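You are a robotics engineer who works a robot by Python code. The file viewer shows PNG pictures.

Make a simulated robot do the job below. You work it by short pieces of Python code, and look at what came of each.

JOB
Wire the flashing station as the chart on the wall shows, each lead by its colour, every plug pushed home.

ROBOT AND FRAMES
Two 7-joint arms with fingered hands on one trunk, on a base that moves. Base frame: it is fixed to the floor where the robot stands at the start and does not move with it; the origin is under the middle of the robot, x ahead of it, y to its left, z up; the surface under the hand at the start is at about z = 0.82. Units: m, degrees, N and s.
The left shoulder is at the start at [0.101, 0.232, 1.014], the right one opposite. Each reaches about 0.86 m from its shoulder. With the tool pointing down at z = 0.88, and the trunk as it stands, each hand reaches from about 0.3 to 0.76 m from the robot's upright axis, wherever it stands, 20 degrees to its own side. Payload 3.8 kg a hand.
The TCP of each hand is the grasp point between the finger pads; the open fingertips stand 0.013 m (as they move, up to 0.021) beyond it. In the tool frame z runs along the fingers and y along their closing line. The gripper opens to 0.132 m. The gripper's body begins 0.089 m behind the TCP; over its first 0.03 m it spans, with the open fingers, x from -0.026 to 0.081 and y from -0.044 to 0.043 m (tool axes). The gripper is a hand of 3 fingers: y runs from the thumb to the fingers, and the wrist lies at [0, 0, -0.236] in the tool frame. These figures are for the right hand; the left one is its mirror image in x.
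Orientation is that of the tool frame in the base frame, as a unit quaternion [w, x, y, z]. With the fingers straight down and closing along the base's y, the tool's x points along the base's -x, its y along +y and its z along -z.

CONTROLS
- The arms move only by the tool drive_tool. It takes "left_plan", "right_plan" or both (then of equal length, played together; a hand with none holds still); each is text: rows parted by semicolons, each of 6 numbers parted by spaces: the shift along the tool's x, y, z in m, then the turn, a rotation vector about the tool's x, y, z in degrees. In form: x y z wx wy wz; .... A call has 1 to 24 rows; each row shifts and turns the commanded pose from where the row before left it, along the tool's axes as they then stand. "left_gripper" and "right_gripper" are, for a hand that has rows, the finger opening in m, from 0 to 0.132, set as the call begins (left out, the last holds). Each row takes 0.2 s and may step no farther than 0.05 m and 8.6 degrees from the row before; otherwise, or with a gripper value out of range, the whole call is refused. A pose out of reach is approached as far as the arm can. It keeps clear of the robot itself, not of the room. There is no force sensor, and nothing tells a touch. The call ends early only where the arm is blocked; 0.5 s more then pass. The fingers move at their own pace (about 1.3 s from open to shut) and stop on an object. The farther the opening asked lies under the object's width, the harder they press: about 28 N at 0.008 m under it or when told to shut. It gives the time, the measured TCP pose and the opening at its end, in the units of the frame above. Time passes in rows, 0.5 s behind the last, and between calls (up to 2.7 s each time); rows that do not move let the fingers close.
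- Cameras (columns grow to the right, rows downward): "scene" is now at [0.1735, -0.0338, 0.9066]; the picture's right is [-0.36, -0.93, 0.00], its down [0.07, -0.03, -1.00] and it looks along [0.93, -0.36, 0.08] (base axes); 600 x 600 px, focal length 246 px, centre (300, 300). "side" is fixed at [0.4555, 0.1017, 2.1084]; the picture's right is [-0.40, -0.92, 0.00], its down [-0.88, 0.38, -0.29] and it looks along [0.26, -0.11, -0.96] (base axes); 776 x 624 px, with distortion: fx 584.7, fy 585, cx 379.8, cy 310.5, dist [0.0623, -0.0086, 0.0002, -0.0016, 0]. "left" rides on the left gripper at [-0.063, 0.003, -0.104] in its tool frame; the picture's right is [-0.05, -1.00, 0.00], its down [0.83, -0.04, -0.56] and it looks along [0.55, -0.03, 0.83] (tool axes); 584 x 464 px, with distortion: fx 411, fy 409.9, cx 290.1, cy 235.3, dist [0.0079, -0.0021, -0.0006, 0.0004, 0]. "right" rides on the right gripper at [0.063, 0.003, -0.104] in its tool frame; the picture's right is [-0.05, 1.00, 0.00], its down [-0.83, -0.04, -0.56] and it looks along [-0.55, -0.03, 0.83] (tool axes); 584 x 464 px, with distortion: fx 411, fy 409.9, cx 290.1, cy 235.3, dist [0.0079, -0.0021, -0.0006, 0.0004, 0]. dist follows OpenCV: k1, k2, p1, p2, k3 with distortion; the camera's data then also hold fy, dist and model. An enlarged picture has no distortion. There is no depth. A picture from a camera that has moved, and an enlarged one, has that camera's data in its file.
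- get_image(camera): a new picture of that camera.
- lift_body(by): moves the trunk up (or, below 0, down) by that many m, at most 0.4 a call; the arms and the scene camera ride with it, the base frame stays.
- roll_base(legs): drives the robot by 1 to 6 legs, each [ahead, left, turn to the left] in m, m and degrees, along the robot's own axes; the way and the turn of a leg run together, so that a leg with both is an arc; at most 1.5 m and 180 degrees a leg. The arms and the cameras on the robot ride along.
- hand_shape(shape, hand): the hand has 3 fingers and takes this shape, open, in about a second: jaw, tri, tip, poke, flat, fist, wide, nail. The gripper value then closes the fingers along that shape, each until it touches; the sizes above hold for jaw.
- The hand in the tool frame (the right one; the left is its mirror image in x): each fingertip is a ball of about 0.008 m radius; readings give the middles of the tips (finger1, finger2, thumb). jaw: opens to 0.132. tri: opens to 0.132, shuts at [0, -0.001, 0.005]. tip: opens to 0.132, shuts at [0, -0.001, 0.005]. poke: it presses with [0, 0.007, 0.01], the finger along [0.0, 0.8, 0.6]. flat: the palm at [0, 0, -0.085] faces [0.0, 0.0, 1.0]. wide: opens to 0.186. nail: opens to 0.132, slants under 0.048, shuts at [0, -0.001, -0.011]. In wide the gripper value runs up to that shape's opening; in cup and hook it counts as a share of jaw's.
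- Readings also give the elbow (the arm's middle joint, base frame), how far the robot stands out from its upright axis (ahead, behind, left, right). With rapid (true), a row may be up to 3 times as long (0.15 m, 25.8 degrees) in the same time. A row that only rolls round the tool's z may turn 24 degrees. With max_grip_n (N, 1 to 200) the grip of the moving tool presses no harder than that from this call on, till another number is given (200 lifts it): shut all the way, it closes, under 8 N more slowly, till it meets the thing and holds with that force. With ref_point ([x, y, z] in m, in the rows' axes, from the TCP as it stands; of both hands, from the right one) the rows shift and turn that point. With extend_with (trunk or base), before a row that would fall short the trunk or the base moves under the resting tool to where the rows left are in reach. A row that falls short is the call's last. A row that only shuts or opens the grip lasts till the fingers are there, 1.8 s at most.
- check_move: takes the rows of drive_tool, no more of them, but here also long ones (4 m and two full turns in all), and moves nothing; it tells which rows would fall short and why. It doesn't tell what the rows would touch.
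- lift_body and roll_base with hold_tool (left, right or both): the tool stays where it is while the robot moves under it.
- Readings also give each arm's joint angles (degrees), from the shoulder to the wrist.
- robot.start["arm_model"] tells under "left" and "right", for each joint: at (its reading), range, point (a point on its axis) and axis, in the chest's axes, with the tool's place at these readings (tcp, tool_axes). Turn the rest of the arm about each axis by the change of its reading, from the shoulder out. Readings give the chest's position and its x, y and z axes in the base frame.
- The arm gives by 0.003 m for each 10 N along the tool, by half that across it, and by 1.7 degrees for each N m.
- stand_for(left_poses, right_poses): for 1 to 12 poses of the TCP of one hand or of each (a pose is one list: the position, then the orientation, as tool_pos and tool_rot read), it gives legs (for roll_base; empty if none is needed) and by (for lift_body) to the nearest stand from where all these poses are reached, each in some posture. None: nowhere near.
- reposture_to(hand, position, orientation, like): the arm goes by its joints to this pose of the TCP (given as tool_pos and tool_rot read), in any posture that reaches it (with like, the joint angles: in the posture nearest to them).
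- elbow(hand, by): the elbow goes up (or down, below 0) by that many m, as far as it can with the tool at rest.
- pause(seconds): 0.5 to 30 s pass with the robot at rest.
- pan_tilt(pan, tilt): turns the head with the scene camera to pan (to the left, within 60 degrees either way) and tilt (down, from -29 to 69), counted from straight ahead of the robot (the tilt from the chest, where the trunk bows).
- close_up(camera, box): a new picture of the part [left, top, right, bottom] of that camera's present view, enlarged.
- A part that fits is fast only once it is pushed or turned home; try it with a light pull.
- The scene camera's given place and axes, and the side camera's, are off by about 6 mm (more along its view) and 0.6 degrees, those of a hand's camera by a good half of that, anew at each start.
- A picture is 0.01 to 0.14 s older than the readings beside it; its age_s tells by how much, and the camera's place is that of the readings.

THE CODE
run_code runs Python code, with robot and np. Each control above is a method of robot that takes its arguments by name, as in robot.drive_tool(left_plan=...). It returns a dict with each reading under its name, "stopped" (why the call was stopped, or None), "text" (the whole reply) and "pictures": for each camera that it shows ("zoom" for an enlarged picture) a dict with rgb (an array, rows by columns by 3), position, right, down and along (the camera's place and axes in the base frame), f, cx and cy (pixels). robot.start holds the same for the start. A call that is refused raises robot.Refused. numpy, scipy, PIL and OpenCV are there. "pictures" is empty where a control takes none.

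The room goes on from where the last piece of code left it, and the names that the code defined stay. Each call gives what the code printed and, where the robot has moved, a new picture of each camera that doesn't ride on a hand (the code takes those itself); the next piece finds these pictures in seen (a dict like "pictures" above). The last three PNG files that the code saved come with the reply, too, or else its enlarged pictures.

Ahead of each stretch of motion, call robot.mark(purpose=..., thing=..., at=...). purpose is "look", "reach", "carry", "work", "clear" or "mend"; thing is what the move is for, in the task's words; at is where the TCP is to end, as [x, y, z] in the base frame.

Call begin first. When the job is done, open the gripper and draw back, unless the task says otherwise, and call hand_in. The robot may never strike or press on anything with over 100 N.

Request:
begin()

```text
The code runs in /workdir/runs/start0.
clock: 0.0
left_tool_pos: [0.4844, 0.0943, 1.0591]
left_tool_rot: [0.0, 0.001, 1.0, 0.001]
left_gripper_width: 0.1318
left_shape: jaw
left_fingertips: [[-0.0113, 0.074, 0.005], [0.0121, 0.0738, 0.0049], [0.0002, -0.0749, 0.004]]
left_joint angles: [143.3, 55.2, -64.6, 85.6, -65.3, 115.2, -19.3]
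left_elbow: [0.3727, 0.3335, 1.1578]
right_tool_pos: [0.3531, -0.2604, 1.0601]
right_tool_rot: [0.0, 0.0, 1.0, 0.001]
right_gripper_width: 0.1318
right_shape: jaw
right_fingertips: [[0.0128, 0.0738, 0.005], [-0.0117, 0.074, 0.0048], [-0.0001, -0.0751, 0.0044]]
right_joint angles: [152.4, 92.8, -70.4, 116.3, 132.2, -115.2, -22.4]
right_elbow: [0.2325, -0.4959, 1.1494]
trunk travel left (down, up): [-0.3, 0.182]
robot x, y, heading: [0.0005, 0.0015, 0.1]
stands out: [0.572, 0.289, 0.408, 0.561]
chest position: [0.0543, 0.0012, 1.0015]
chest axes: [[0.8433, 0.0, -0.5375], [0.0, 1.0, 0.0], [0.5375, 0.0, 0.8433]]
head pan, tilt: [-21.1, -4.4]
at 0 s; pictures: scene, side
```

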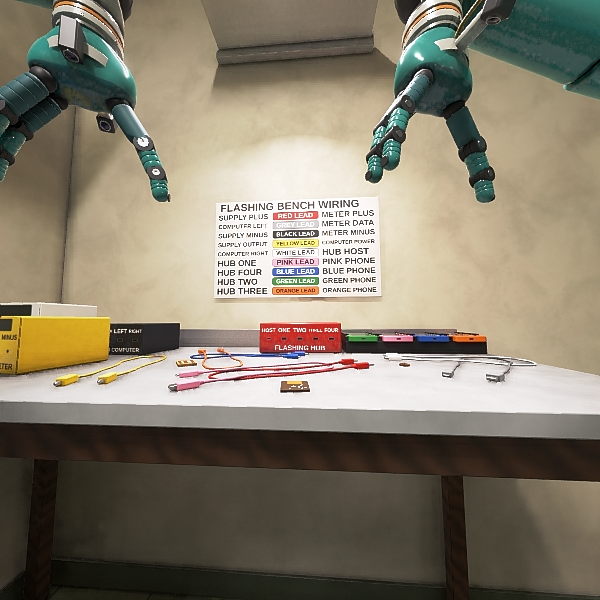

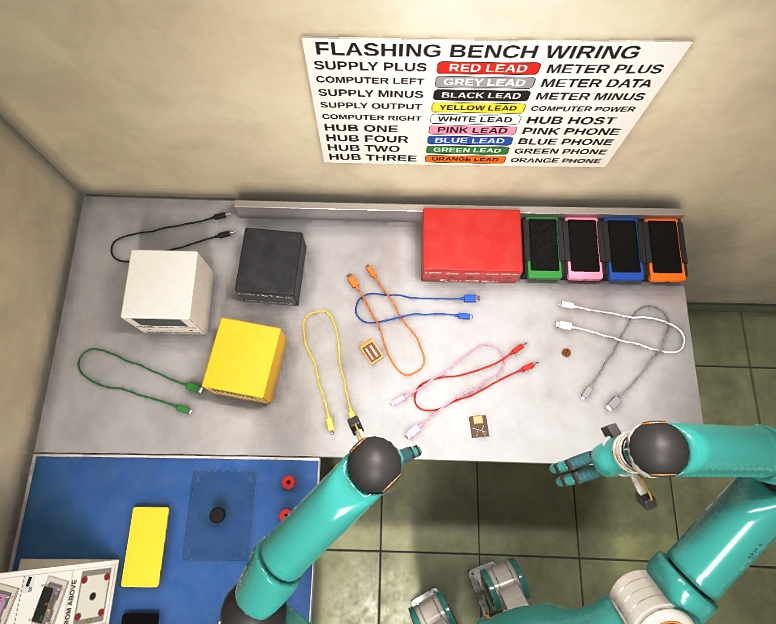

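```python
import os, json
from PIL import Image
print(robot.start.keys())
print(robot.start['arm_model'])
print(robot.start['text'])
for k,v in robot.start['pictures'].items():
    print(k, {a:(b if a!='rgb' else b.shape) for a,b in v.items()})
r=robot.close_up(camera='scene', box=[200,190,400,310])
print(r['text'])
z=r['pictures']['zoom']
print({a:(b if a!='rgb' else b.shape) for a,b in z.items()})
Image.fromarray(z['rgb']).save('a.png')
r=robot.close_up(camera='scene', box=[0,280,200,400])
Image.fromarray(r['pictures']['zoom']['rgb']).save('b.png')
r=robot.close_up(camera='scene', box=[250,300,500,400])
Image.fromarray(r['pictures']['zoom']['rgb']).save('c.png')
```

```text
dict_keys(['stopped', 'text', 'clock', 'left_tool_pos', 'left_tool_rot', 'left_gripper_width', 'left_shape', 'left_fingertips', 'left_joint angles', 'left_elbow', 'right_tool_pos', 'right_tool_rot', 'right_gripper_width', 'right_shape', 'right_fingertips', 'right_joint angles', 'right_elbow', 'trunk travel left (down, up)', 'robot x, y, heading', 'stands out', 'chest position', 'chest axes', 'head pan, tilt', 'pictures', 'arm_model'])
{'left': {'at': [143.33, 55.17, -64.59, 85.58, -65.3, 115.16, -19.31], 'range': [[-66.0, 170.0], [-23.0, 147.0], [-147.0, 147.0], [2.0, 144.0], [-164.0, 164.0], [-115.0, 115.0], [-172.0, 172.0]], 'point': [[0.02, 0.1739, 0.0], [0.0322, 0.232, 0.0351], [0.0777, 0.2708, 0.1111], [0.1836, 0.3351, 0.3021], [0.1997, 0.2676, 0.3737], [0.2046, 0.0948, 0.4789], [0.2342, 0.0948, 0.4325]], 'axis': [[0.0, -0.9553, -0.2955], [-0.8021, -0.1765, 0.5705], [-0.4707, -0.4011, -0.7859], [0.8822, -0.2264, -0.4128], [-0.024, 0.8541, -0.5196], [0.7958, 0.3309, 0.5071], [-0.5374, 0.0001, 0.8433]], 'slides': [False, False, False, False, False, False, False], 'tcp': [0.3316, 0.0948, 0.2795],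 'tool_axes': [[-0.8433, -0.0002, -0.5374], [-0.0001, 1.0, -0.0002], [0.5374, -0.0001, -0.8433]]}, 'right': {'at': [152.38, 92.83, -70.43, 116.29, 132.18, -115.16, -22.44], 'range': [[-66.0, 170.0], [-23.0, 147.0], [-147.0, 147.0], [2.0, 144.0], [-164.0, 164.0], [-115.0, 115.0], [-172.0, 172.0]], 'point': [[0.02, -0.1739, 0.0], [0.0295, -0.2315, 0.0368], [0.0406, -0.3148, 0.0847], [0.0703, -0.494, 0.2219], [0.0809, -0.4305, 0.2981], [0.0936, -0.2611, 0.4082], [0.1231, -0.2611, 0.3618]], 'axis': [[0.0, -0.9553, 0.2955], [0.8861, -0.137, -0.4429], [0.115, -0.8606, 0.4962], [-0.9853, -0.0352, 0.1672], [0.0624, 0.8367, 0.5441], [0.7795, -0.3814, 0.4969], [0.5376, 0.0, -0.8432]], 'slides': [False, False, False, False, False, False, False], 'tcp': [0.2206, -0.2611, 0.2089], 'tool_axes': [[-0.8432, -0.0003, -0.5376], [-0.0003, 1.0, -0.0002], [0.5376, 0.0, -0.8432]]}}
clock: 0.0
left_tool_pos: [0.4844, 0.0943, 1.0591]
left_tool_rot: [0.0, 0.001, 1.0, 0.001]
left_gripper_width: 0.1318
left_shape: jaw
left_fingertips: [[-0.0113, 0.074, 0.005], [0.0121, 0.0738, 0.0049], [0.0002, -0.0749, 0.004]]
left_joint angles: [143.3, 55.2, -64.6, 85.6, -65.3, 115.2, -19.3]
left_elbow: [0.3727, 0.3335, 1.1578]
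right_tool_pos: [0.3531, -0.2604, 1.0601]
right_tool_rot: [0.0, 0.0, 1.0, 0.001]
right_gripper_width: 0.1318
right_shape: jaw
right_fingertips: [[0.0128, 0.0738, 0.005], [-0.0117, 0.074, 0.0048], [-0.0001, -0.0751, 0.0044]]
right_joint angles: [152.4, 92.8, -70.4, 116.3, 132.2, -115.2, -22.4]
right_elbow: [0.2325, -0.4959, 1.1494]
trunk travel left (down, up): [-0.3, 0.182]
robot x, y, heading: [0.0005, 0.0015, 0.1]
stands out: [0.572, 0.289, 0.408, 0.561]
chest position: [0.0543, 0.0012, 1.0015]
chest axes: [[0.8433, 0.0, -0.5375], [0.0, 1.0, 0.0], [0.5375, 0.0, 0.8433]]
head pan, tilt: [-21.1, -4.4]
scene {'position': array([ 0.1735, -0.0338,  0.9066]), 'right': array([-0.3607, -0.9327,  0.    ]), 'down': array([ 0.0718, -0.0278, -0.997 ]), 'along': array([ 0.9299, -0.3596,  0.077 ]), 'f': 245.9, 'cx': 300.0, 'cy': 300.0, 'age_s': 0.091, 'rgb': (600, 600, 3)}
right {'position': array([ 0.2908, -0.257 ,  1.1616]), 'right': array([5.090e-02, 9.987e-01, 4.000e-04]), 'down': array([ 0.8309, -0.0426,  0.5548]), 'along': array([ 0.5542, -0.0278, -0.8319]), 'f': 411.0, 'cx': 290.1, 'cy': 235.3, 'fy': 409.9, 'dist': array([ 0.0079, -0.0021, -0.0006,  0.0004,  0.    ]), 'model': 'radial', 'age_s': 0.075, 'rgb': (464, 584, 3)}
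left {'position': array([0.5481, 0.0981, 1.1633]), 'right': array([ 5.160e-02, -9.986e-01,  7.000e-04]), 'down': array([-0.8314, -0.0425,  0.5541]), 'along': array([-0.5533, -0.0292, -0.8325]), 'f': 411.0, 'cx': 290.1, 'cy': 235.3, 'fy': 409.9, 'dist': array([ 0.0079, -0.0021, -0.0006,  0.0004,  0.    ]), 'model': 'radial', 'age_s': 0.084, 'rgb': (464, 584, 3)}
side {'position': array([0.4555, 0.1017, 2.1084]), 'right': array([-0.3992, -0.9169,  0.    ]), 'down': array([-0.8783,  0.3824, -0.287 ]), 'along': array([ 0.2631, -0.1146, -0.9579]), 'f': 584.7, 'cx': 379.8, 'cy': 310.5, 'fy': 585.0, 'dist': array([ 0.0623, -0.0086,  0.0002, -0.0016,  0.    ]), 'model': 'radial', 'age_s': 0.077, 'rgb': (624, 776, 3)}
3.00 times; it has an f, cx and cy of its own
{'position': array([ 0.1735, -0.0338,  0.9066]), 'right': array([-0.3607, -0.9327,  0.    ]), 'down': array([ 0.0718, -0.0278, -0.997 ]), 'along': array([ 0.9299, -0.3596,  0.077 ]), 'f': 737.6, 'cx': 300.0, 'cy': 450.0, 'age_s': 0.091, 'rgb': (600, 600, 3)}
at 0 s; pictures: a.png, b.png, c.png
```

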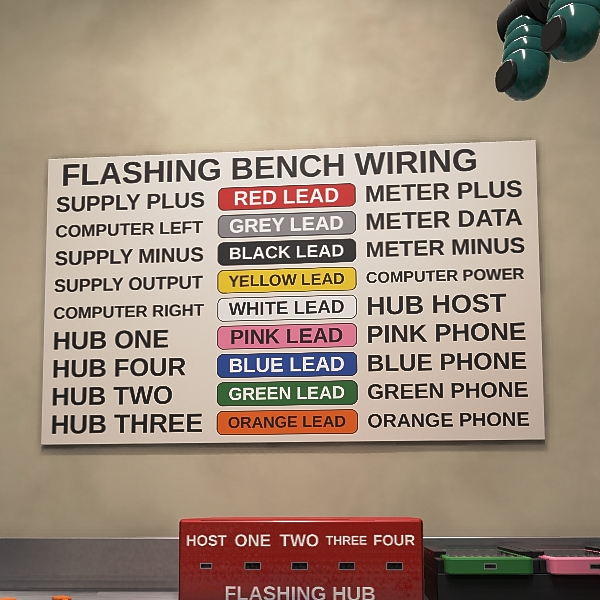

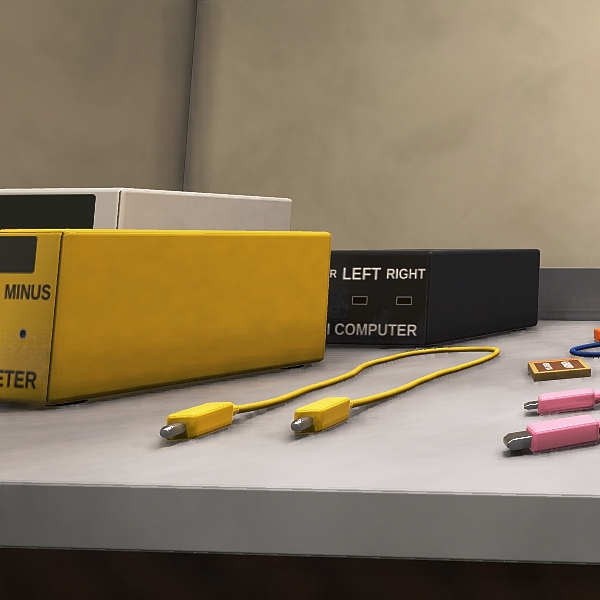

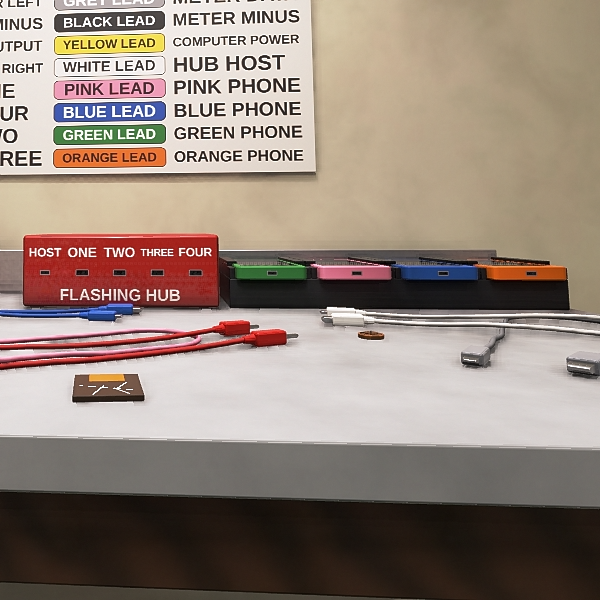

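```python
def zoom(cam, box, name=None):
    r=robot.close_up(camera=cam, box=list(box))
    z=r['pictures']['zoom']
    if name: Image.fromarray(z['rgb']).save(name)
    return z
Z={}
Z['a']=zoom('side',[50,180,330,460],'a.png')
Z['b']=zoom('side',[290,230,550,460],'b.png')
Z['c']=zoom('side',[500,190,720,430],'c.png')
for k in Z: print({a:(b if a!='rgb' else b.shape) for a,b in Z[k].items()})
```

```text
{'position': array([0.4555, 0.1017, 2.1084]), 'right': array([-0.3992, -0.9169,  0.    ]), 'down': array([-0.8783,  0.3824, -0.287 ]), 'along': array([ 0.2631, -0.1146, -0.9579]), 'f': 1318.6, 'cx': 808.0, 'cy': 293.1, 'age_s': 0.077, 'rgb': (628, 776, 3)}
{'position': array([0.4555, 0.1017, 2.1084]), 'right': array([-0.3992, -0.9169,  0.    ]), 'down': array([-0.8783,  0.3824, -0.287 ]), 'along': array([ 0.2631, -0.1146, -0.9579]), 'f': 1603.8, 'cx': 278.2, 'cy': 220.4, 'age_s': 0.077, 'rgb': (628, 776, 3)}
{'position': array([0.4555, 0.1017, 2.1084]), 'right': array([-0.3992, -0.9169,  0.    ]), 'down': array([-0.8783,  0.3824, -0.287 ]), 'along': array([ 0.2631, -0.1146, -0.9579]), 'f': 1538.5, 'cx': -209.9, 'cy': 315.5, 'age_s': 0.077, 'rgb': (628, 776, 3)}
at 0 s; pictures: a.png, b.png, c.png
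```

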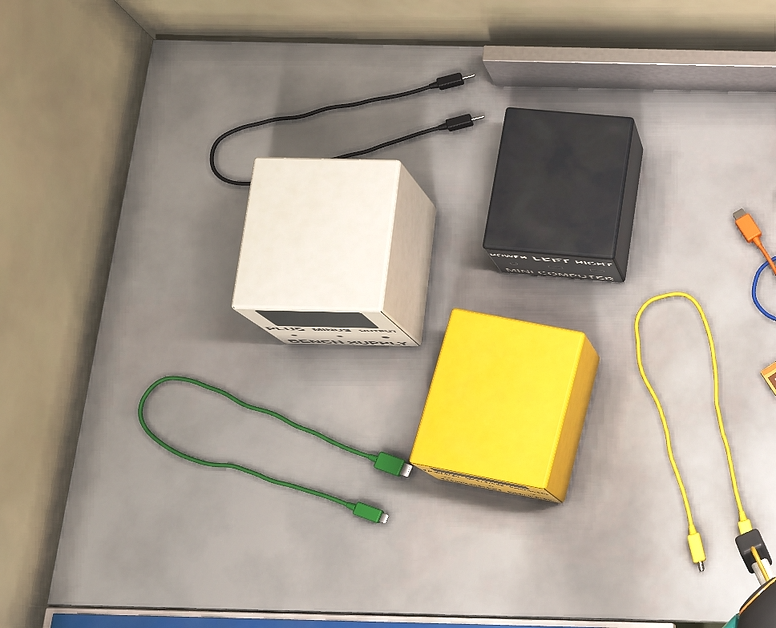

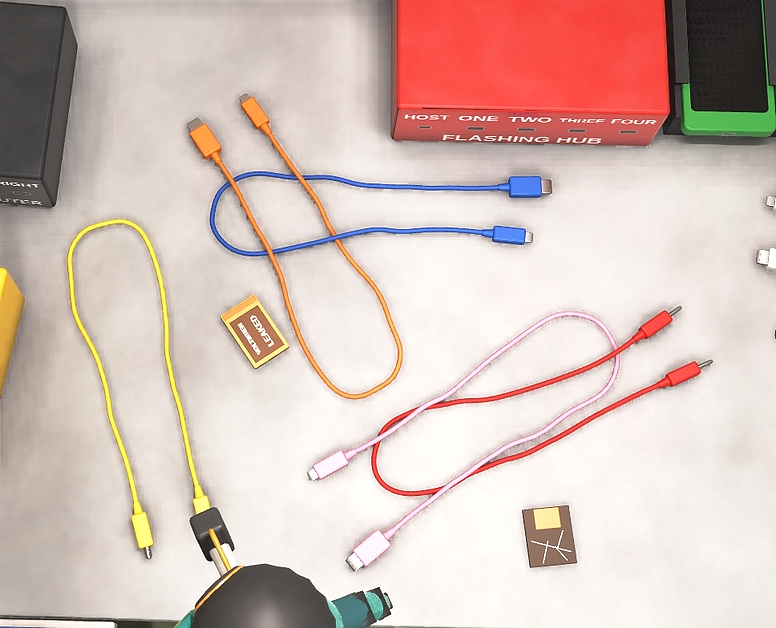

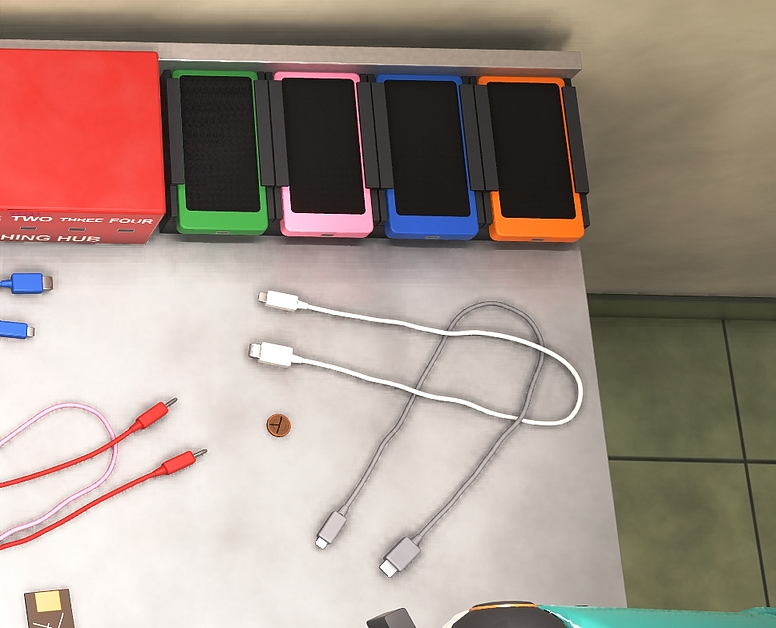

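```python
import cv2
from scipy.spatial.transform import Rotation as Rot
np.set_printoptions(precision=4, suppress=True, linewidth=150)
def ray(p,u,v):
    if 'dist' in p and p.get('dist') is not None:
        K=np.array([[p['f'],0,p['cx']],[0,p.get('fy',p['f']),p['cy']],[0,0,1]])
        x,y=cv2.undistortPoints(np.array([[[u,v]]],float),K,np.array(p['dist'],float))[0,0]
    else:
        x=(u-p['cx'])/p['f']; y=(v-p['cy'])/p.get('fy',p['f'])
    d=np.array(p['right'])*x+np.array(p['down'])*y+np.array(p['along'])
    return np.array(p['position'],float), d/np.linalg.norm(d)
def onz(p,u,v,z):
    o,d=ray(p,u,v); return o+d*(z-o[2])/d[2]
def proj(p,X):
    X=np.atleast_2d(np.array(X,float))-p['position']
    c=np.stack([X@p['right'],X@p['down'],X@p['along']],1)
    x=c[:,0]/c[:,2]; y=c[:,1]/c[:,2]
    if 'dist' in p:
        k1,k2,p1,p2,k3=p['dist']; r2=x*x+y*y; s=1+k1*r2+k2*r2*r2+k3*r2**3
        x,y=x*s+2*p1*x*y+p2*(r2+2*x*x), y*s+p1*(r2+2*y*y)+2*p2*x*y
    return np.stack([p['f']*x+p['cx'],p.get('fy',p['f'])*y+p['cy']],1).squeeze()
def tri(*obs):
    A=np.zeros((3,3));b=np.zeros(3);L=[]
    for p,u,v in obs:
        o,d=ray(p,u,v); M=np.eye(3)-np.outer(d,d); A+=M;b+=M@o;L.append((o,M))
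    X=np.linalg.solve(A,b)
    return X,[float(np.linalg.norm(M@(X-o))) for o,M in L]
Z['s1']=zoom('scene',[250,305,350,405],'a.png')
Z['s2']=zoom('scene',[335,305,435,405],'b.png')
Z['s3']=zoom('scene',[410,305,510,405],'c.png')
```

```text
at 0 s; pictures: a.png, b.png, c.png
```

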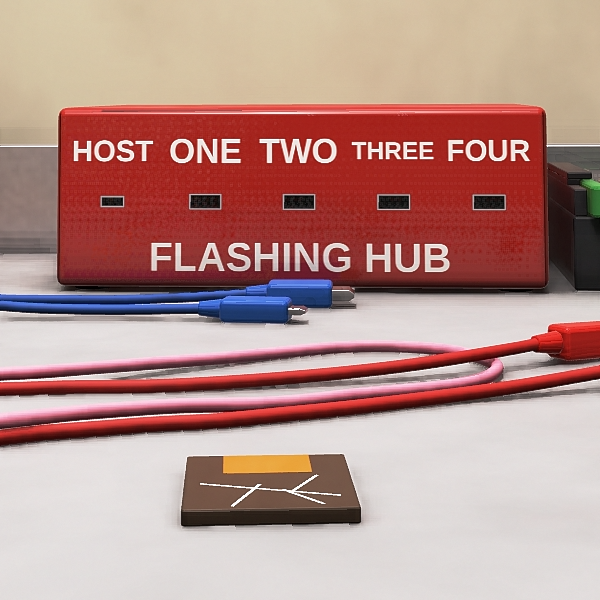

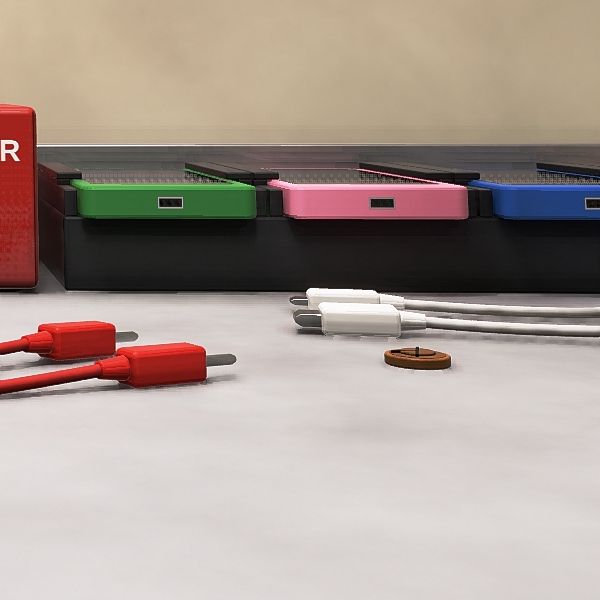

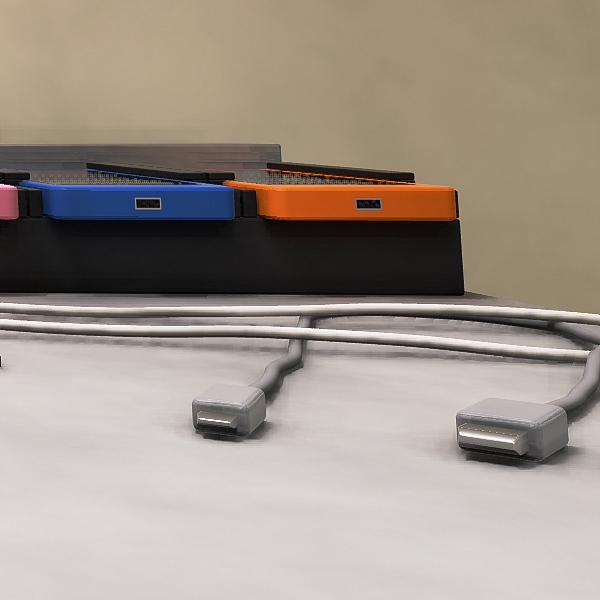

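```python
S0=robot.start['pictures']['side']; C0=robot.start['pictures']['scene']
for n,(u,v) in dict(FL=(35,453),FR=(704,463),BL=(86,196),BR=(684,218),Fm=(500,461)).items():
    print(n,onz(S0,u,v,0.82))
# triangulate some features
print('coin',tri((Z['c'],279,425),(Z['s2'],417,354)))
print('chip TL',tri((Z['b'],522,508),(Z['s1'],187,457)))
print('chip BR',tri((Z['b'],577,561),(Z['s1'],361,507)))
for n,a,b in [('host',(425,127),(112,202)),('one',(476,128),(205,202)),('two',(526,129),(299,202)),('three',(577,130),(394,202)),('four',(627,132),(488,202))]:
    print(n,tri((Z['b'],*a),(Z['s1'],*b)))
print('green',tri((Z['c'],222,232),(Z['s2'],170,203)))
print('pink',tri((Z['c'],327,235),(Z['s2'],382,203)))
print('blue',tri((Z['c'],432,237),(Z['s3'],148,204)))
print('orange',tri((Z['c'],537,239),(Z['s3'],368,204)))
Z['d']=zoom('side',[110,235,240,365],'a.png')
Z['e']=zoom('side',[190,220,320,350],'b.png')
Z['f']=zoom('side',[170,310,300,440],'c.png')
```

```text
FL [0.8119 0.7337 0.82  ]
FR [ 0.2323 -0.5429  0.82  ]
BL [1.3529 0.4784 0.82  ]
BR [ 0.7309 -0.8074  0.82  ]
Fm [ 0.4016 -0.1536  0.82  ]
coin (array([ 0.5525, -0.3974,  0.8196]), [0.0001438197397925323, 0.0001438197397925176])
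chip TL (array([ 0.5127, -0.1358,  0.8194]), [0.0007458620153339489, 0.0007458620153340154])
chip BR (array([ 0.4582, -0.1569,  0.8201]), [0.0003782601960568852, 0.00037826019605685207])
host (array([ 0.8254, -0.1941,  0.8537]), [0.0015067450309985341, 0.0015067450309985137])
one (array([ 0.8076, -0.2323,  0.854 ]), [0.0012678724099813618, 0.0012678724099813281])
two (array([ 0.7901, -0.2702,  0.8541]), [0.0014965856269675653, 0.0014965856269675954])
three (array([ 0.7723, -0.3084,  0.8544]), [0.0013764439810951012, 0.001376443981095132])
four (array([ 0.754 , -0.3455,  0.8547]), [0.0012874773328649255, 0.001287477332864898])
green (array([ 0.7194, -0.4216,  0.8547]), [0.000859647011808729, 0.0008596470118086775])
pink (array([ 0.6807, -0.503 ,  0.8553]), [0.0006657490197304478, 0.0006657490197303116])
blue (array([ 0.6429, -0.5851,  0.8553]), [0.0005577848402752051, 0.0005577848402750642])
orange (array([ 0.605 , -0.667 ,  0.8558]), [0.0005731761751005249, 0.0005731761751002632])
at 0 s; pictures: a.png, b.png, c.png
```

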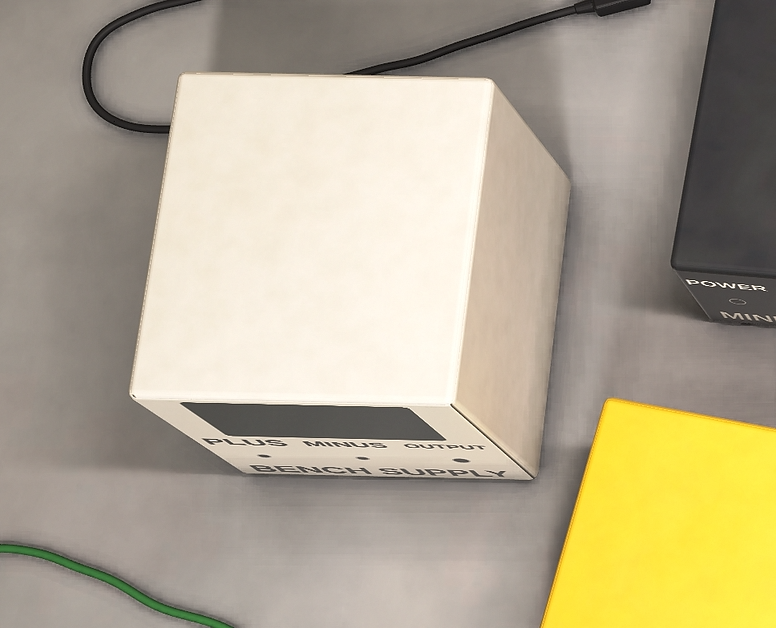

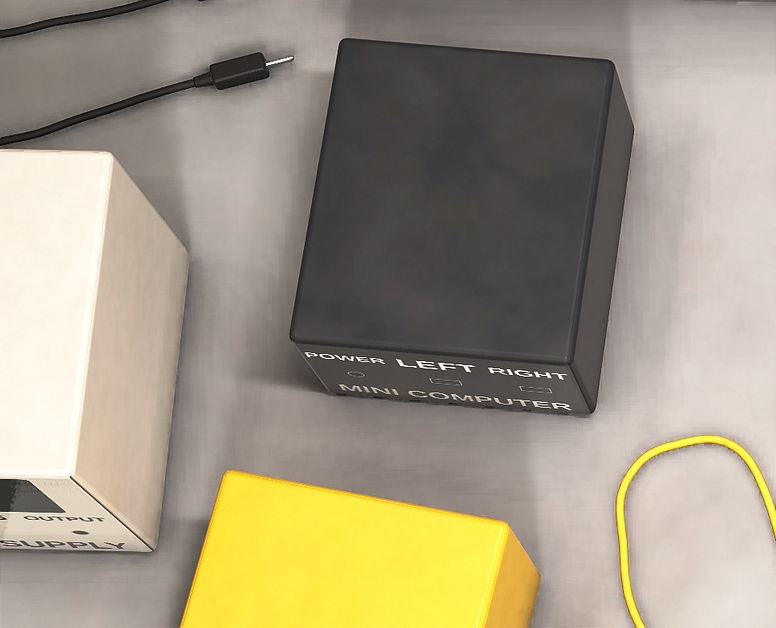

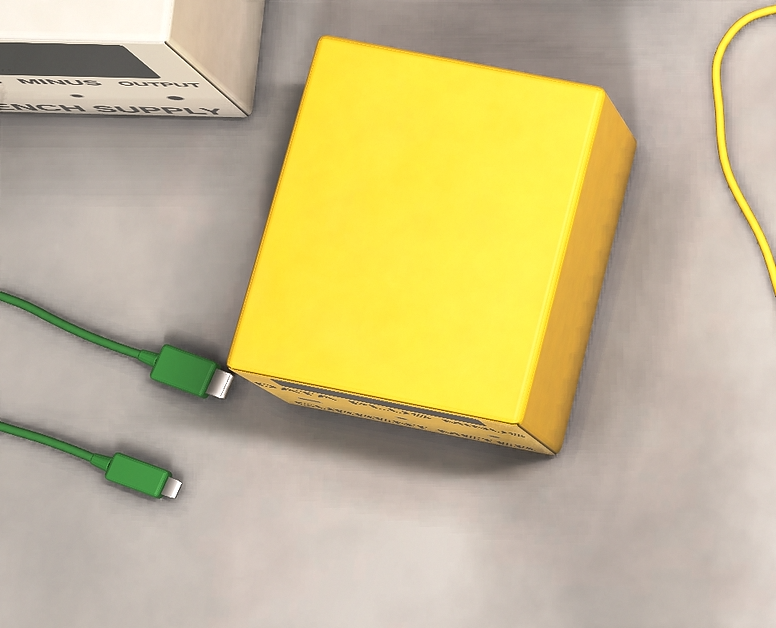

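```python
TH=np.radians(-24.8)
EU=np.array([np.cos(TH),np.sin(TH),0]); EV=np.array([-np.sin(TH),np.cos(TH),0]); EZ=np.array([0,0,1.])
RT=np.stack([EU,EV,EZ],1)
def W(u,v,z): return RT@np.array([u,v,z],float)
def T(X): return np.array(X,float)@RT
def topview(p,u0,u1,v0,v1,z=0.82,res=0.001,grid=0.1,name=None):
    us=np.arange(u1,u0,-res); vs=np.arange(v1,v0,-res)
    U,V=np.meshgrid(us,vs,indexing='ij')
    P=np.stack([U,V,np.full_like(U,z)],-1).reshape(-1,3)@RT.T
    q=proj(p,P).reshape(U.shape+(2,)).astype(np.float32)
    im=cv2.remap(p['rgb'],q[...,0],q[...,1],cv2.INTER_CUBIC).copy()
    if grid:
        ov=im.copy()
        for u in np.arange(np.ceil(u0/grid)*grid,u1,grid):
            y=int(round((u1-u)/res)); cv2.line(ov,(0,y),(im.shape[1],y),(0,255,255),1)
        for v in np.arange(np.ceil(v0/grid)*grid,v1,grid):
            x=int(round((v1-v)/res)); cv2.line(ov,(x,0),(x,im.shape[0]),(0,255,255),1)
        im=cv2.addWeighted(im,0.65,ov,0.35,0)
        for u in np.arange(np.ceil(u0/grid)*grid,u1,grid):
            y=int(round((u1-u)/res)); cv2.putText(im,'%.2f'%u,(2,y-2),0,0.4,(255,0,255),1)
        for v in np.arange(np.ceil(v0/grid)*grid,v1,grid):
            x=int(round((v1-v)/res)); cv2.putText(im,'%.2f'%v,(x+2,12),0,0.4,(255,0,255),1)
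    if name: Image.fromarray(im).save(name)
    return im
topview(S0,0.05,1.1,-0.55,1.1,res=0.00125,name='a.png')
r=robot.get_image(camera='left'); Image.fromarray(r['pictures']['left']['rgb']).save('b.png')
r=robot.get_image(camera='right'); Image.fromarray(r['pictures']['right']['rgb']).save('c.png')
```

```text
at 0 s; pictures: a.png, b.png, c.png
```

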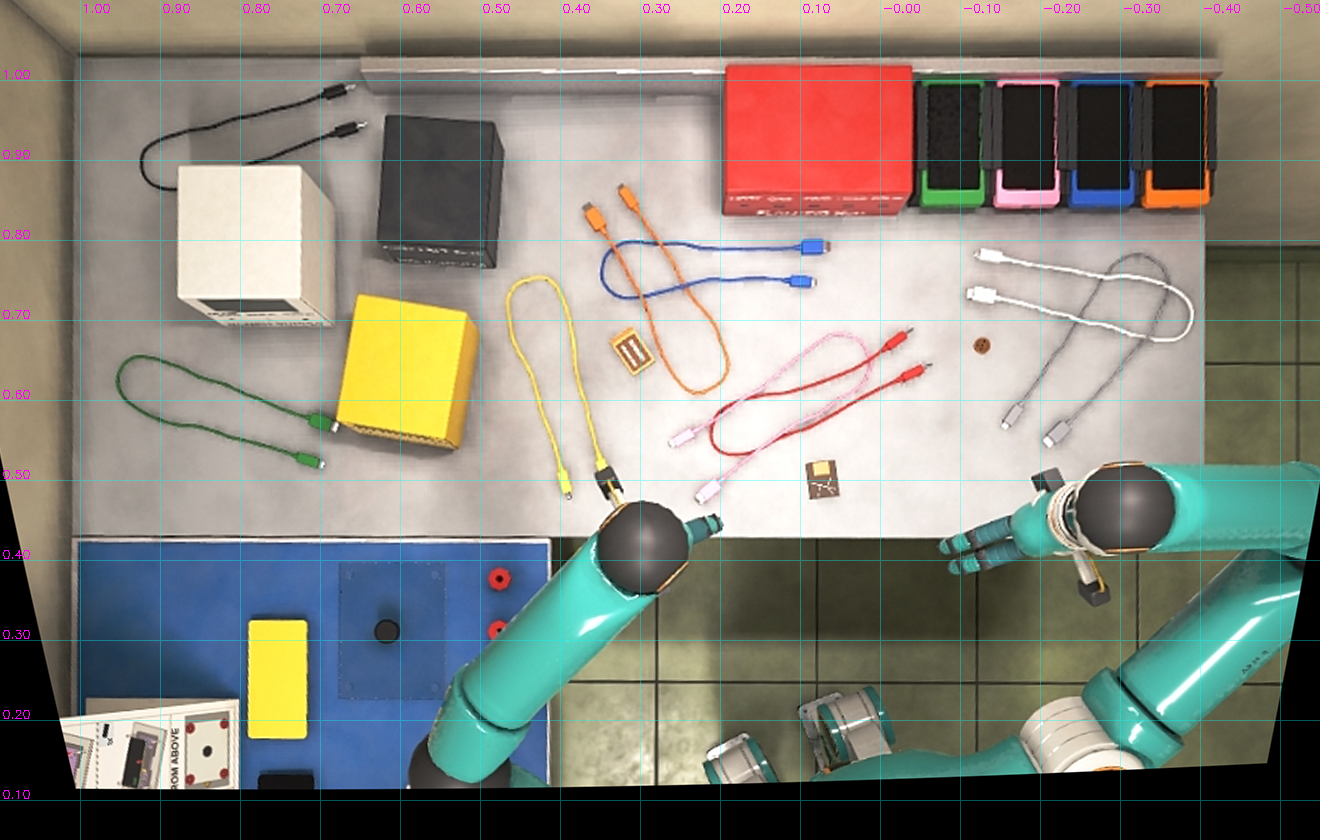

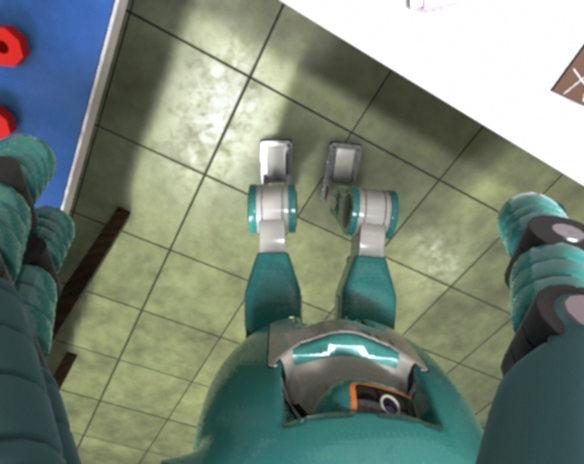

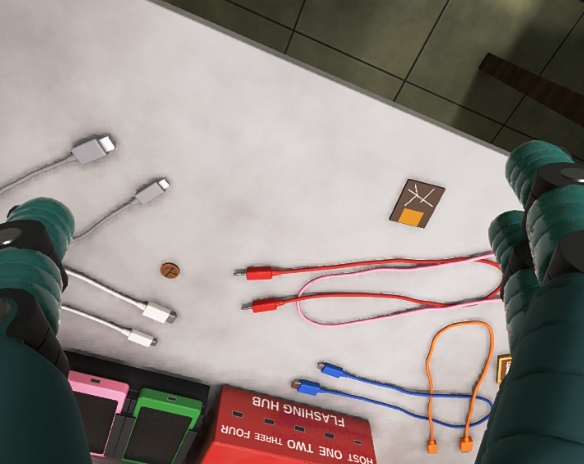

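```python
Z['h1']=zoom('scene',[345,60,515,230],'a.png')
Z['h2']=zoom('scene',[0,30,200,230],'b.png')
Z['h3']=zoom('right',[220,240,360,350],'c.png')
```

```text
at 0 s; pictures: a.png, b.png, c.png
```

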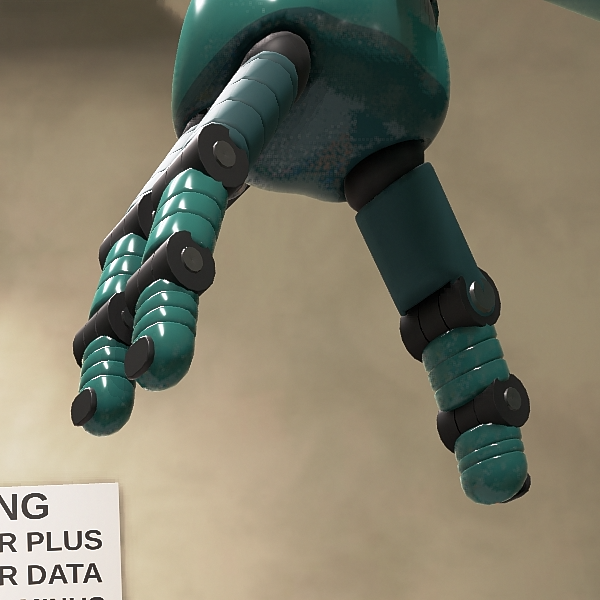

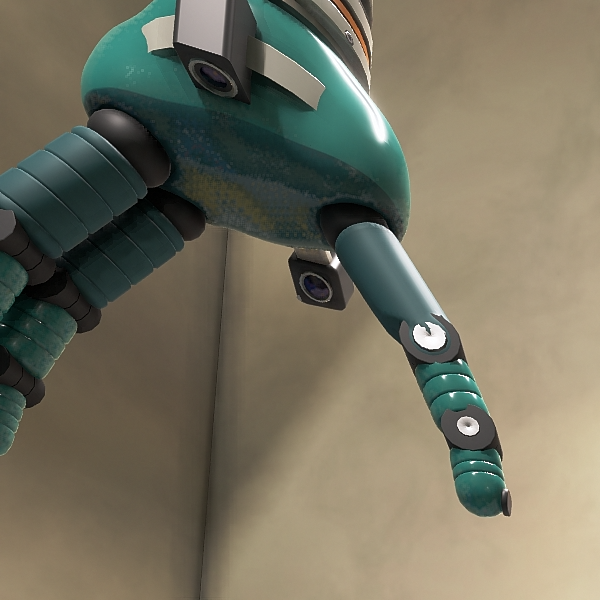

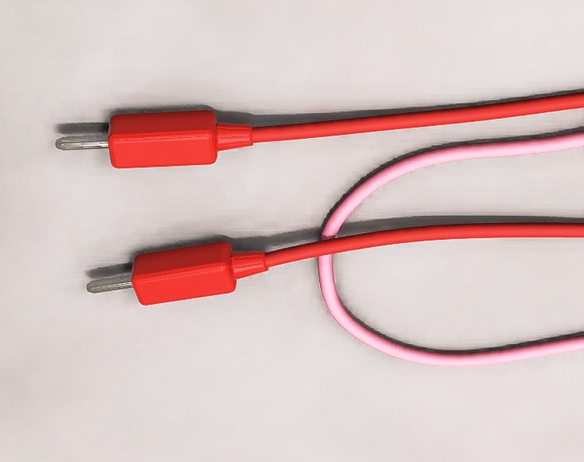

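```python
Z['h4']=zoom('right',[60,120,190,220],'a.png')
Z['h5']=zoom('right',[100,280,200,360],'b.png')
Z['h6']=zoom('right',[280,345,380,425],'c.png')
for k in ['h3','h4','h5','h6']: print(k,Z[k]['f'],Z[k]['cx'],Z[k]['cy'])
```

```text
h3 1714.6 292.2 -18.9
h4 1850.0 1034.0 525.2
h5 2369.2 1098.8 -258.6
h6 2369.2 62.3 -633.7
at 0 s; pictures: a.png, b.png, c.png
```

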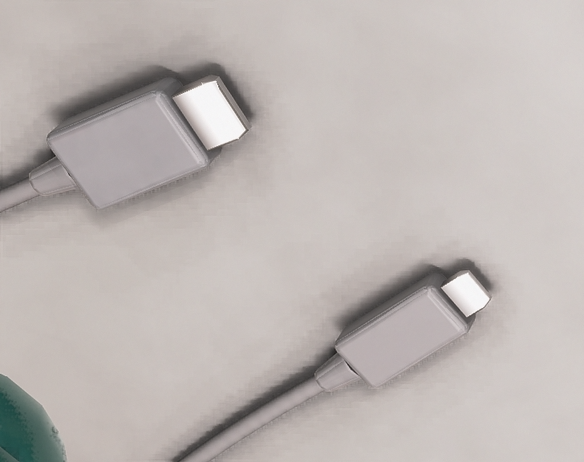

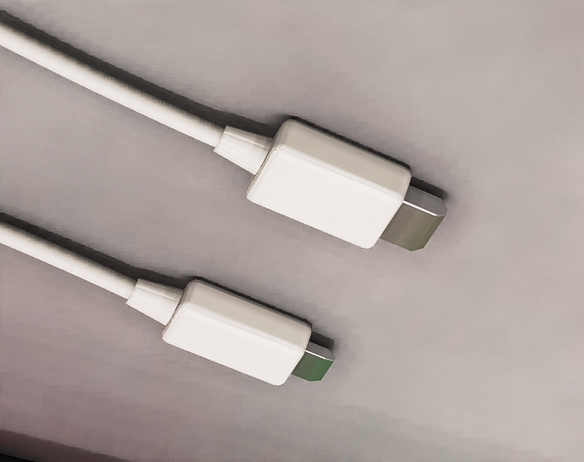

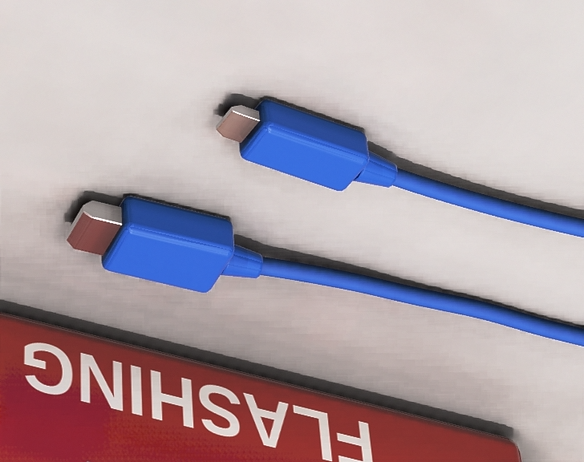

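```python
Z['s4']=zoom('scene',[0,295,100,395],'a.png')
Z['s5']=zoom('scene',[90,300,190,400],'b.png')
Z['s6']=zoom('scene',[160,310,260,410],'c.png')
```

```text
at 0 s; pictures: a.png, b.png, c.png
```

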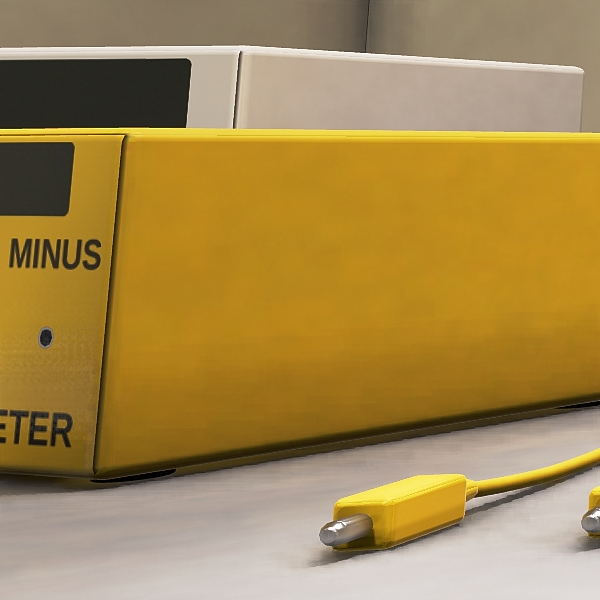

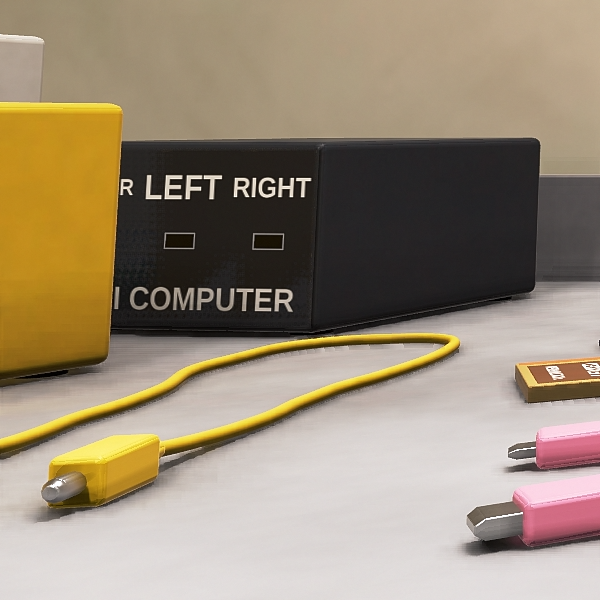

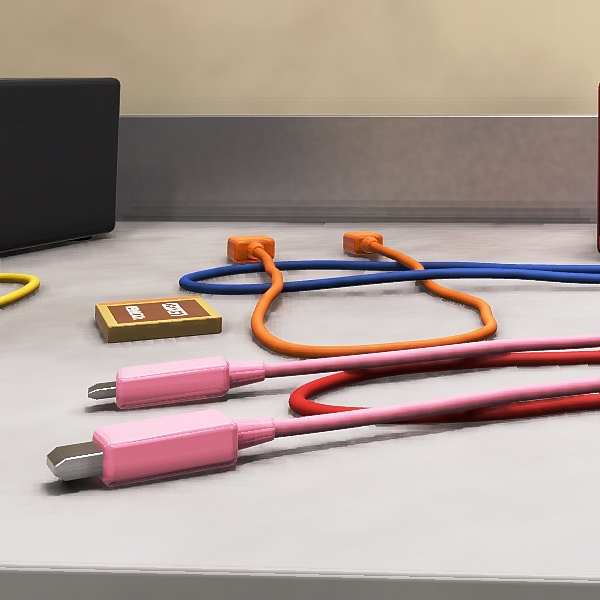

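```python
def tt(*o):
    X,e=tri(*o); return T(X).round(4), np.round(e,4)
print('meter top FR',tt((Z['f'],523,424),(Z['s4'],128,130)))
print('meter top BR',tt((Z['f'],603,88),(Z['s5'],122,103)))
print('meter bot FR',tt((Z['f'],557,455),(Z['s4'],95,478)))
print('comp top FR',tt((Z['e'],572,364),(Z['s5'],322,143)))
print('comp top BR',tt((Z['e'],613,61),(Z['s5'],539,138)))
print('comp bot FR',tt((Z['e'],593,414),(Z['s5'],312,333)))
print('comp left',tt((Z['e'],446,382),(Z['s5'],179,241)))
print('comp right',tt((Z['e'],536,390),(Z['s5'],268,241)))
print('supply top FR',tt((Z['d'],453,403),(Z['s4'],241,47)))
print('supply top BR',tt((Z['d'],493,79),(Z['s4'],583,67)))
print('meter minus',tt((Z['f'],492,436),(Z['s4'],46,338)))
for k,z,pts in [('f',0.91,[(320,37),(603,88),(523,424),(228,370)]),('e',0.89,[(341,39),(613,61),(572,364),(290,341)]),('d',0.94,[(178,73),(493,79),(453,403),(130,396)])]:
    print(k,[T(onz(Z[k],*p,z)).round(4) for p in pts])
print('sup sockets',[T(onz(Z['d'],*p,0.854)).round(4) for p in [(264,456),(363,458),(461,461)]])
print('comp sockets',[T(onz(Z['e'],*p,0.854)).round(4) for p in [(356,374),(446,382),(536,390)]])
print('meter sockets',[T(onz(Z['f'],*p,0.854)).round(4) for p in [(309,401),(401,418),(492,436)]])
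def dist(k,a,b,z): return np.linalg.norm(onz(Z[k],*a,z)-onz(Z[k],*b,z))
print('A body len',dist('h5',(247,198),(371,249),0.83),'wid',dist('h5',(371,249),(404,197),0.83),'tip len',dist('h5',(381,239),(421,251),0.827))
print('A body len',dist('h4',(99,209),(207,164),0.83),'wid',dist('h4',(207,164),(160,92),0.83),'tip len',dist('h4',(207,149),(247,129),0.827),'tip w',dist('h4',(207,149),(173,97),0.827))
print('C body len',dist('h4',(373,387),(468,328),0.829),'wid',dist('h4',(468,328),(428,288),0.829),'tip len',dist('h4',(467,317),(491,299),0.826),'tip w',dist('h4',(467,317),(441,288),0.826))
```

```text
meter top FR (array([0.5411, 0.5225, 0.9104]), array([0.0029, 0.0029]))
meter top BR (array([0.6879, 0.4987, 0.9105]), array([0.0031, 0.0031]))
meter bot FR (array([0.541 , 0.5243, 0.8177]), array([0.0036, 0.0036]))
comp top FR (array([0.7665, 0.4777, 0.8942]), array([0.0029, 0.0029]))
comp top BR (array([0.9152, 0.468 , 0.8939]), array([0.0029, 0.0029]))
comp bot FR (array([0.7673, 0.4787, 0.8154]), array([0.003, 0.003]))
comp left (array([0.7703, 0.5422, 0.8528]), array([0.0033, 0.0033]))
comp right (array([0.767 , 0.5   , 0.8533]), array([0.0032, 0.0032]))
supply top FR (array([0.6967, 0.6799, 0.9439]), array([0.0035, 0.0035]))
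supply top BR (array([0.845 , 0.6792, 0.9437]), array([0.0034, 0.0034]))
meter minus (array([0.5442, 0.5466, 0.854 ]), array([0.0037, 0.0037]))
f [array([0.7064, 0.6269, 0.91  ]), array([0.686 , 0.5011, 0.91  ]), array([0.5389, 0.5244, 0.91  ]), array([0.559 , 0.6512, 0.91  ])]
e [array([0.9238, 0.5991, 0.89  ]), array([0.9154, 0.4711, 0.89  ]), array([0.7662, 0.4806, 0.89  ]), array([0.7743, 0.6092, 0.89  ])]
d [array([0.8439, 0.8227, 0.94  ]), array([0.8441, 0.6829, 0.94  ]), array([0.6951, 0.6835, 0.94  ]), array([0.6951, 0.8219, 0.94  ])]
sup sockets [array([0.6919, 0.7963, 0.854 ]), array([0.692, 0.751, 0.854]), array([0.6916, 0.7061, 0.854 ])]
comp sockets [array([0.7707, 0.5866, 0.854 ]), array([0.7678, 0.5444, 0.854 ]), array([0.7648, 0.5023, 0.854 ])]
meter sockets [array([0.5548, 0.6311, 0.854 ]), array([0.5482, 0.5897, 0.854 ]), array([0.5412, 0.5489, 0.854 ])]
A body len 0.025621550654762605 wid 0.01657527931406621 tip len 0.008083223592516748
A body len 0.02495308671517946 wid 0.01519310732155115 tip len 0.009500050786820015 tip w 0.01105068951961696
C body len 0.025760312106349072 wid 0.011018808003124596 tip len 0.006855919953708182 tip w 0.00770441920615373
at 0 s; pictures: none, as the robot has not moved
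```

```python
from scipy.optimize import least_squares
AM=robot.start['arm_model']
def rotm(a,th):
    a=np.asarray(a,float); a=a/np.linalg.norm(a)
    K=np.array([[0,-a[2],a[1]],[a[2],0,-a[0]],[-a[1],a[0],0]])
    return np.eye(3)+np.sin(th)*K+(1-np.cos(th))*K@K
def fk_chest(h,q,full=False):
    m=AM[h]; R=np.eye(3); p=np.zeros(3); pts=[];axs=[]
    for i in range(7):
        a=np.array(m['axis'][i]); c=np.array(m['point'][i])
        pts.append(R@c+p); axs.append(R@a/np.linalg.norm(a))
        Ri=rotm(a,np.radians(q[i]-m['at'][i]))
        p=R@(c-Ri@c)+p; R=R@Ri
    P=R@np.array(m['tcp'])+p; Rt=R@np.array(m['tool_axes']).T
    return (P,Rt,np.array(pts),np.array(axs)) if full else (P,Rt)
def chest_of(r): return np.array(r['chest position']), np.array(r['chest axes']).T
def q2R(q): return Rot.from_quat([q[1],q[2],q[3],q[0]]).as_matrix()
def R2q(R):
    q=Rot.from_matrix(R).as_quat(); return [float(q[3]),float(q[0]),float(q[1]),float(q[2])]
cp,cR=chest_of(robot.start)
for h in ['left','right']:
    P,R,pts,axs=fk_chest(h,robot.start[h+'_joint angles'],True)
    print(h,cp+cR@P,(cR@R).round(3).tolist()); print((pts@cR.T+cp).round(4))
    print('upper',np.linalg.norm(pts[3]-pts[1]),'fore',np.linalg.norm(pts[5]-pts[3]))
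    P,R,pts,axs=fk_chest(h,np.zeros(7),True); print('zero',P,pts.round(3),axs.round(3))
print(robot.stand_for(left_poses=[list(W(0.94,0.665,0.828))+[0,0,1,0]]))
print(robot.stand_for(left_poses=[list(W(0.67,0.8,0.855))+[0,0,1,0]]))
print(robot.stand_for(right_poses=[list(W(0.80,-0.35,0.855))+[0,0,1,0],list(W(0.80,0.13,0.855))+[0,0,1,0]]))
```

```text
left [0.4842 0.0964 1.0587] [[-1.0, -0.001, -0.001], [-0.001, 1.0, 0.001], [0.001, 0.001, -1.0]]
[[0.0712 0.1751 0.9908]
 [0.1003 0.2332 1.0138]
 [0.1795 0.2721 1.0534]
 [0.3715 0.3365 1.1574]
 [0.4236 0.269  1.2091]
 [0.4844 0.0962 1.2952]
 [0.4844 0.0962 1.2401]]
upper 0.32379093532947967 fore 0.29907077757614503
zero [ 0.0201  0.2429 -0.8565] [[ 0.02   0.174  0.   ]
 [ 0.02   0.243 -0.   ]
 [ 0.02   0.243 -0.097]
 [ 0.05   0.243 -0.322]
 [ 0.02   0.243 -0.418]
 [ 0.02   0.243 -0.62 ]
 [ 0.02   0.243 -0.675]] [[ 0.    -0.955 -0.296]
 [ 1.    -0.     0.   ]
 [-0.     0.     1.   ]
 [ 0.    -1.    -0.   ]
 [-0.     0.     1.   ]
 [ 0.    -1.     0.   ]
 [-0.     0.     1.   ]]
right [ 0.3524 -0.2598  1.0593] [[-1.0, -0.001, 0.0], [-0.001, 1.0, -0.001], [-0.0, -0.001, -1.0]]
[[ 0.0712 -0.1727  0.9908]
 [ 0.099  -0.2303  1.0167]
 [ 0.1341 -0.3136  1.0511]
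 [ 0.2329 -0.4927  1.1509]
 [ 0.2827 -0.4291  1.2095]
 [ 0.3524 -0.2597  1.2956]
 [ 0.3524 -0.2597  1.2406]]
upper 0.32377909179866216 fore 0.2991537872779641
zero [ 0.0198 -0.2431 -0.8565] [[ 0.02  -0.174  0.   ]
 [ 0.02  -0.243 -0.   ]
 [ 0.02  -0.243 -0.097]
 [ 0.05  -0.243 -0.323]
 [ 0.02  -0.243 -0.418]
 [ 0.02  -0.243 -0.62 ]
 [ 0.02  -0.243 -0.675]] [[ 0.    -0.955  0.296]
 [-1.    -0.    -0.   ]
 [-0.     0.    -1.   ]
 [ 0.    -1.     0.   ]
 [-0.    -0.    -1.   ]
 [-0.    -1.     0.   ]
 [-0.    -0.    -1.   ]]
{'stopped': None, 'text': 'legs: None\nby: None', 'legs': None, 'by': None, 'pictures': {}}
{'stopped': None, 'text': 'legs: [[0.3, 0.0, 0.0], [0.0, 0.0, -30.0]]\nby: 0.0', 'legs': [[0.3, 0.0, 0.0], [0.0, 0.0, -30.0]], 'by': 0.0, 'pictures': {}}
{'stopped': None, 'text': 'legs: [[0.225, 0.0, 0.0]]\nby: 0.0', 'legs': [[0.225, 0.0, 0.0]], 'by': 0.0, 'pictures': {}}
at 0 s; pictures: scene, side
```

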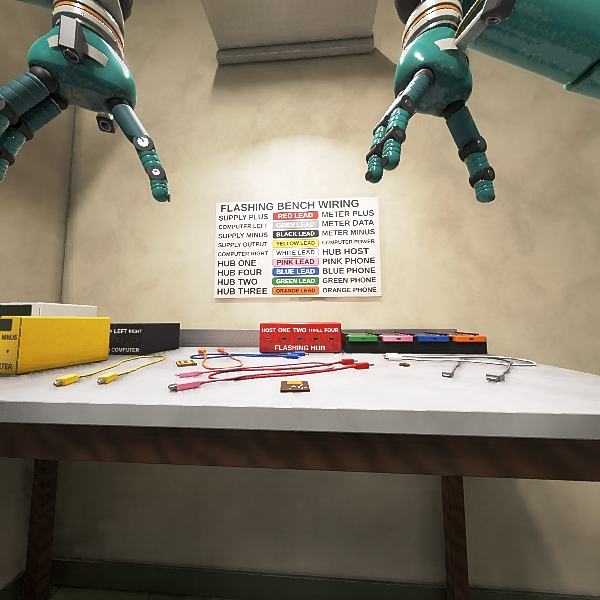

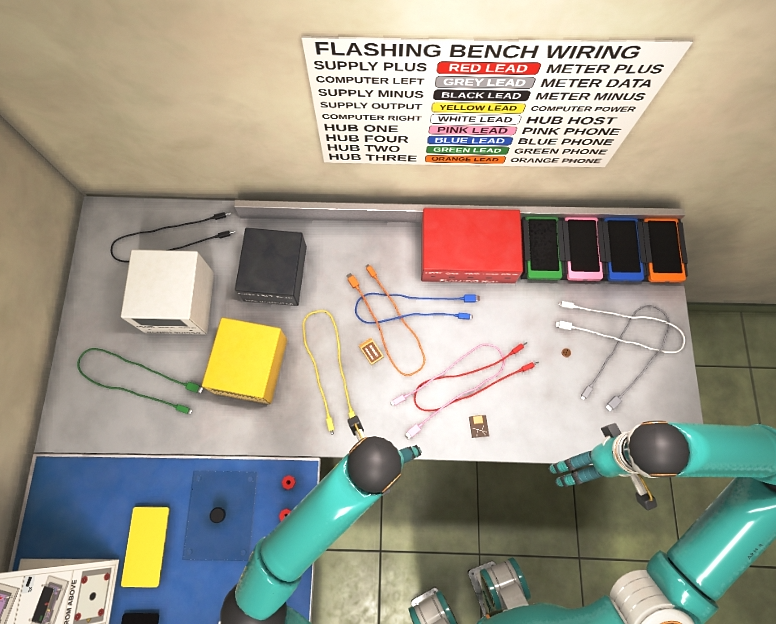

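```python
robot.mark(purpose='reach',thing='blue lead plug',at=[float(x) for x in W(0.79,0.085,0.83)])
r=robot.hand_shape(shape='tip',hand='right')
print(r['text'])
zoom('scene',[345,60,515,230],'a.png');
```

```text
clock: 0.9
left_tool_pos: [0.4844, 0.0942, 1.0591]
left_tool_rot: [0.0, 0.001, 1.0, 0.001]
left_gripper_width: 0.1318
left_shape: jaw
left_fingertips: [[-0.0113, 0.074, 0.005], [0.0121, 0.0738, 0.0049], [0.0002, -0.0749, 0.004]]
left_joint angles: [143.3, 55.2, -64.6, 85.6, -65.3, 115.2, -19.3]
left_elbow: [0.3727, 0.3335, 1.1578]
right_tool_pos: [0.3531, -0.2604, 1.0601]
right_tool_rot: [0.0, 0.0, 1.0, 0.001]
right_gripper_width: 0.1318
right_shape: tip
right_fingertips: [[0.0128, 0.0738, 0.005], [-0.0117, 0.074, 0.0048], [-0.0001, -0.0751, 0.0044]]
right_joint angles: [152.4, 92.8, -70.4, 116.3, 132.2, -115.2, -22.4]
right_elbow: [0.2325, -0.4959, 1.1494]
trunk travel left (down, up): [-0.3, 0.182]
robot x, y, heading: [0.0005, 0.0015, 0.1]
stands out: [0.572, 0.289, 0.408, 0.561]
chest position: [0.0543, 0.0012, 1.0015]
chest axes: [[0.8432, 0.0, -0.5375], [0.0, 1.0, 0.0], [0.5375, 0.0, 0.8432]]
head pan, tilt: [-21.1, -4.4]
at 1 s; pictures: scene, side, a.png
```

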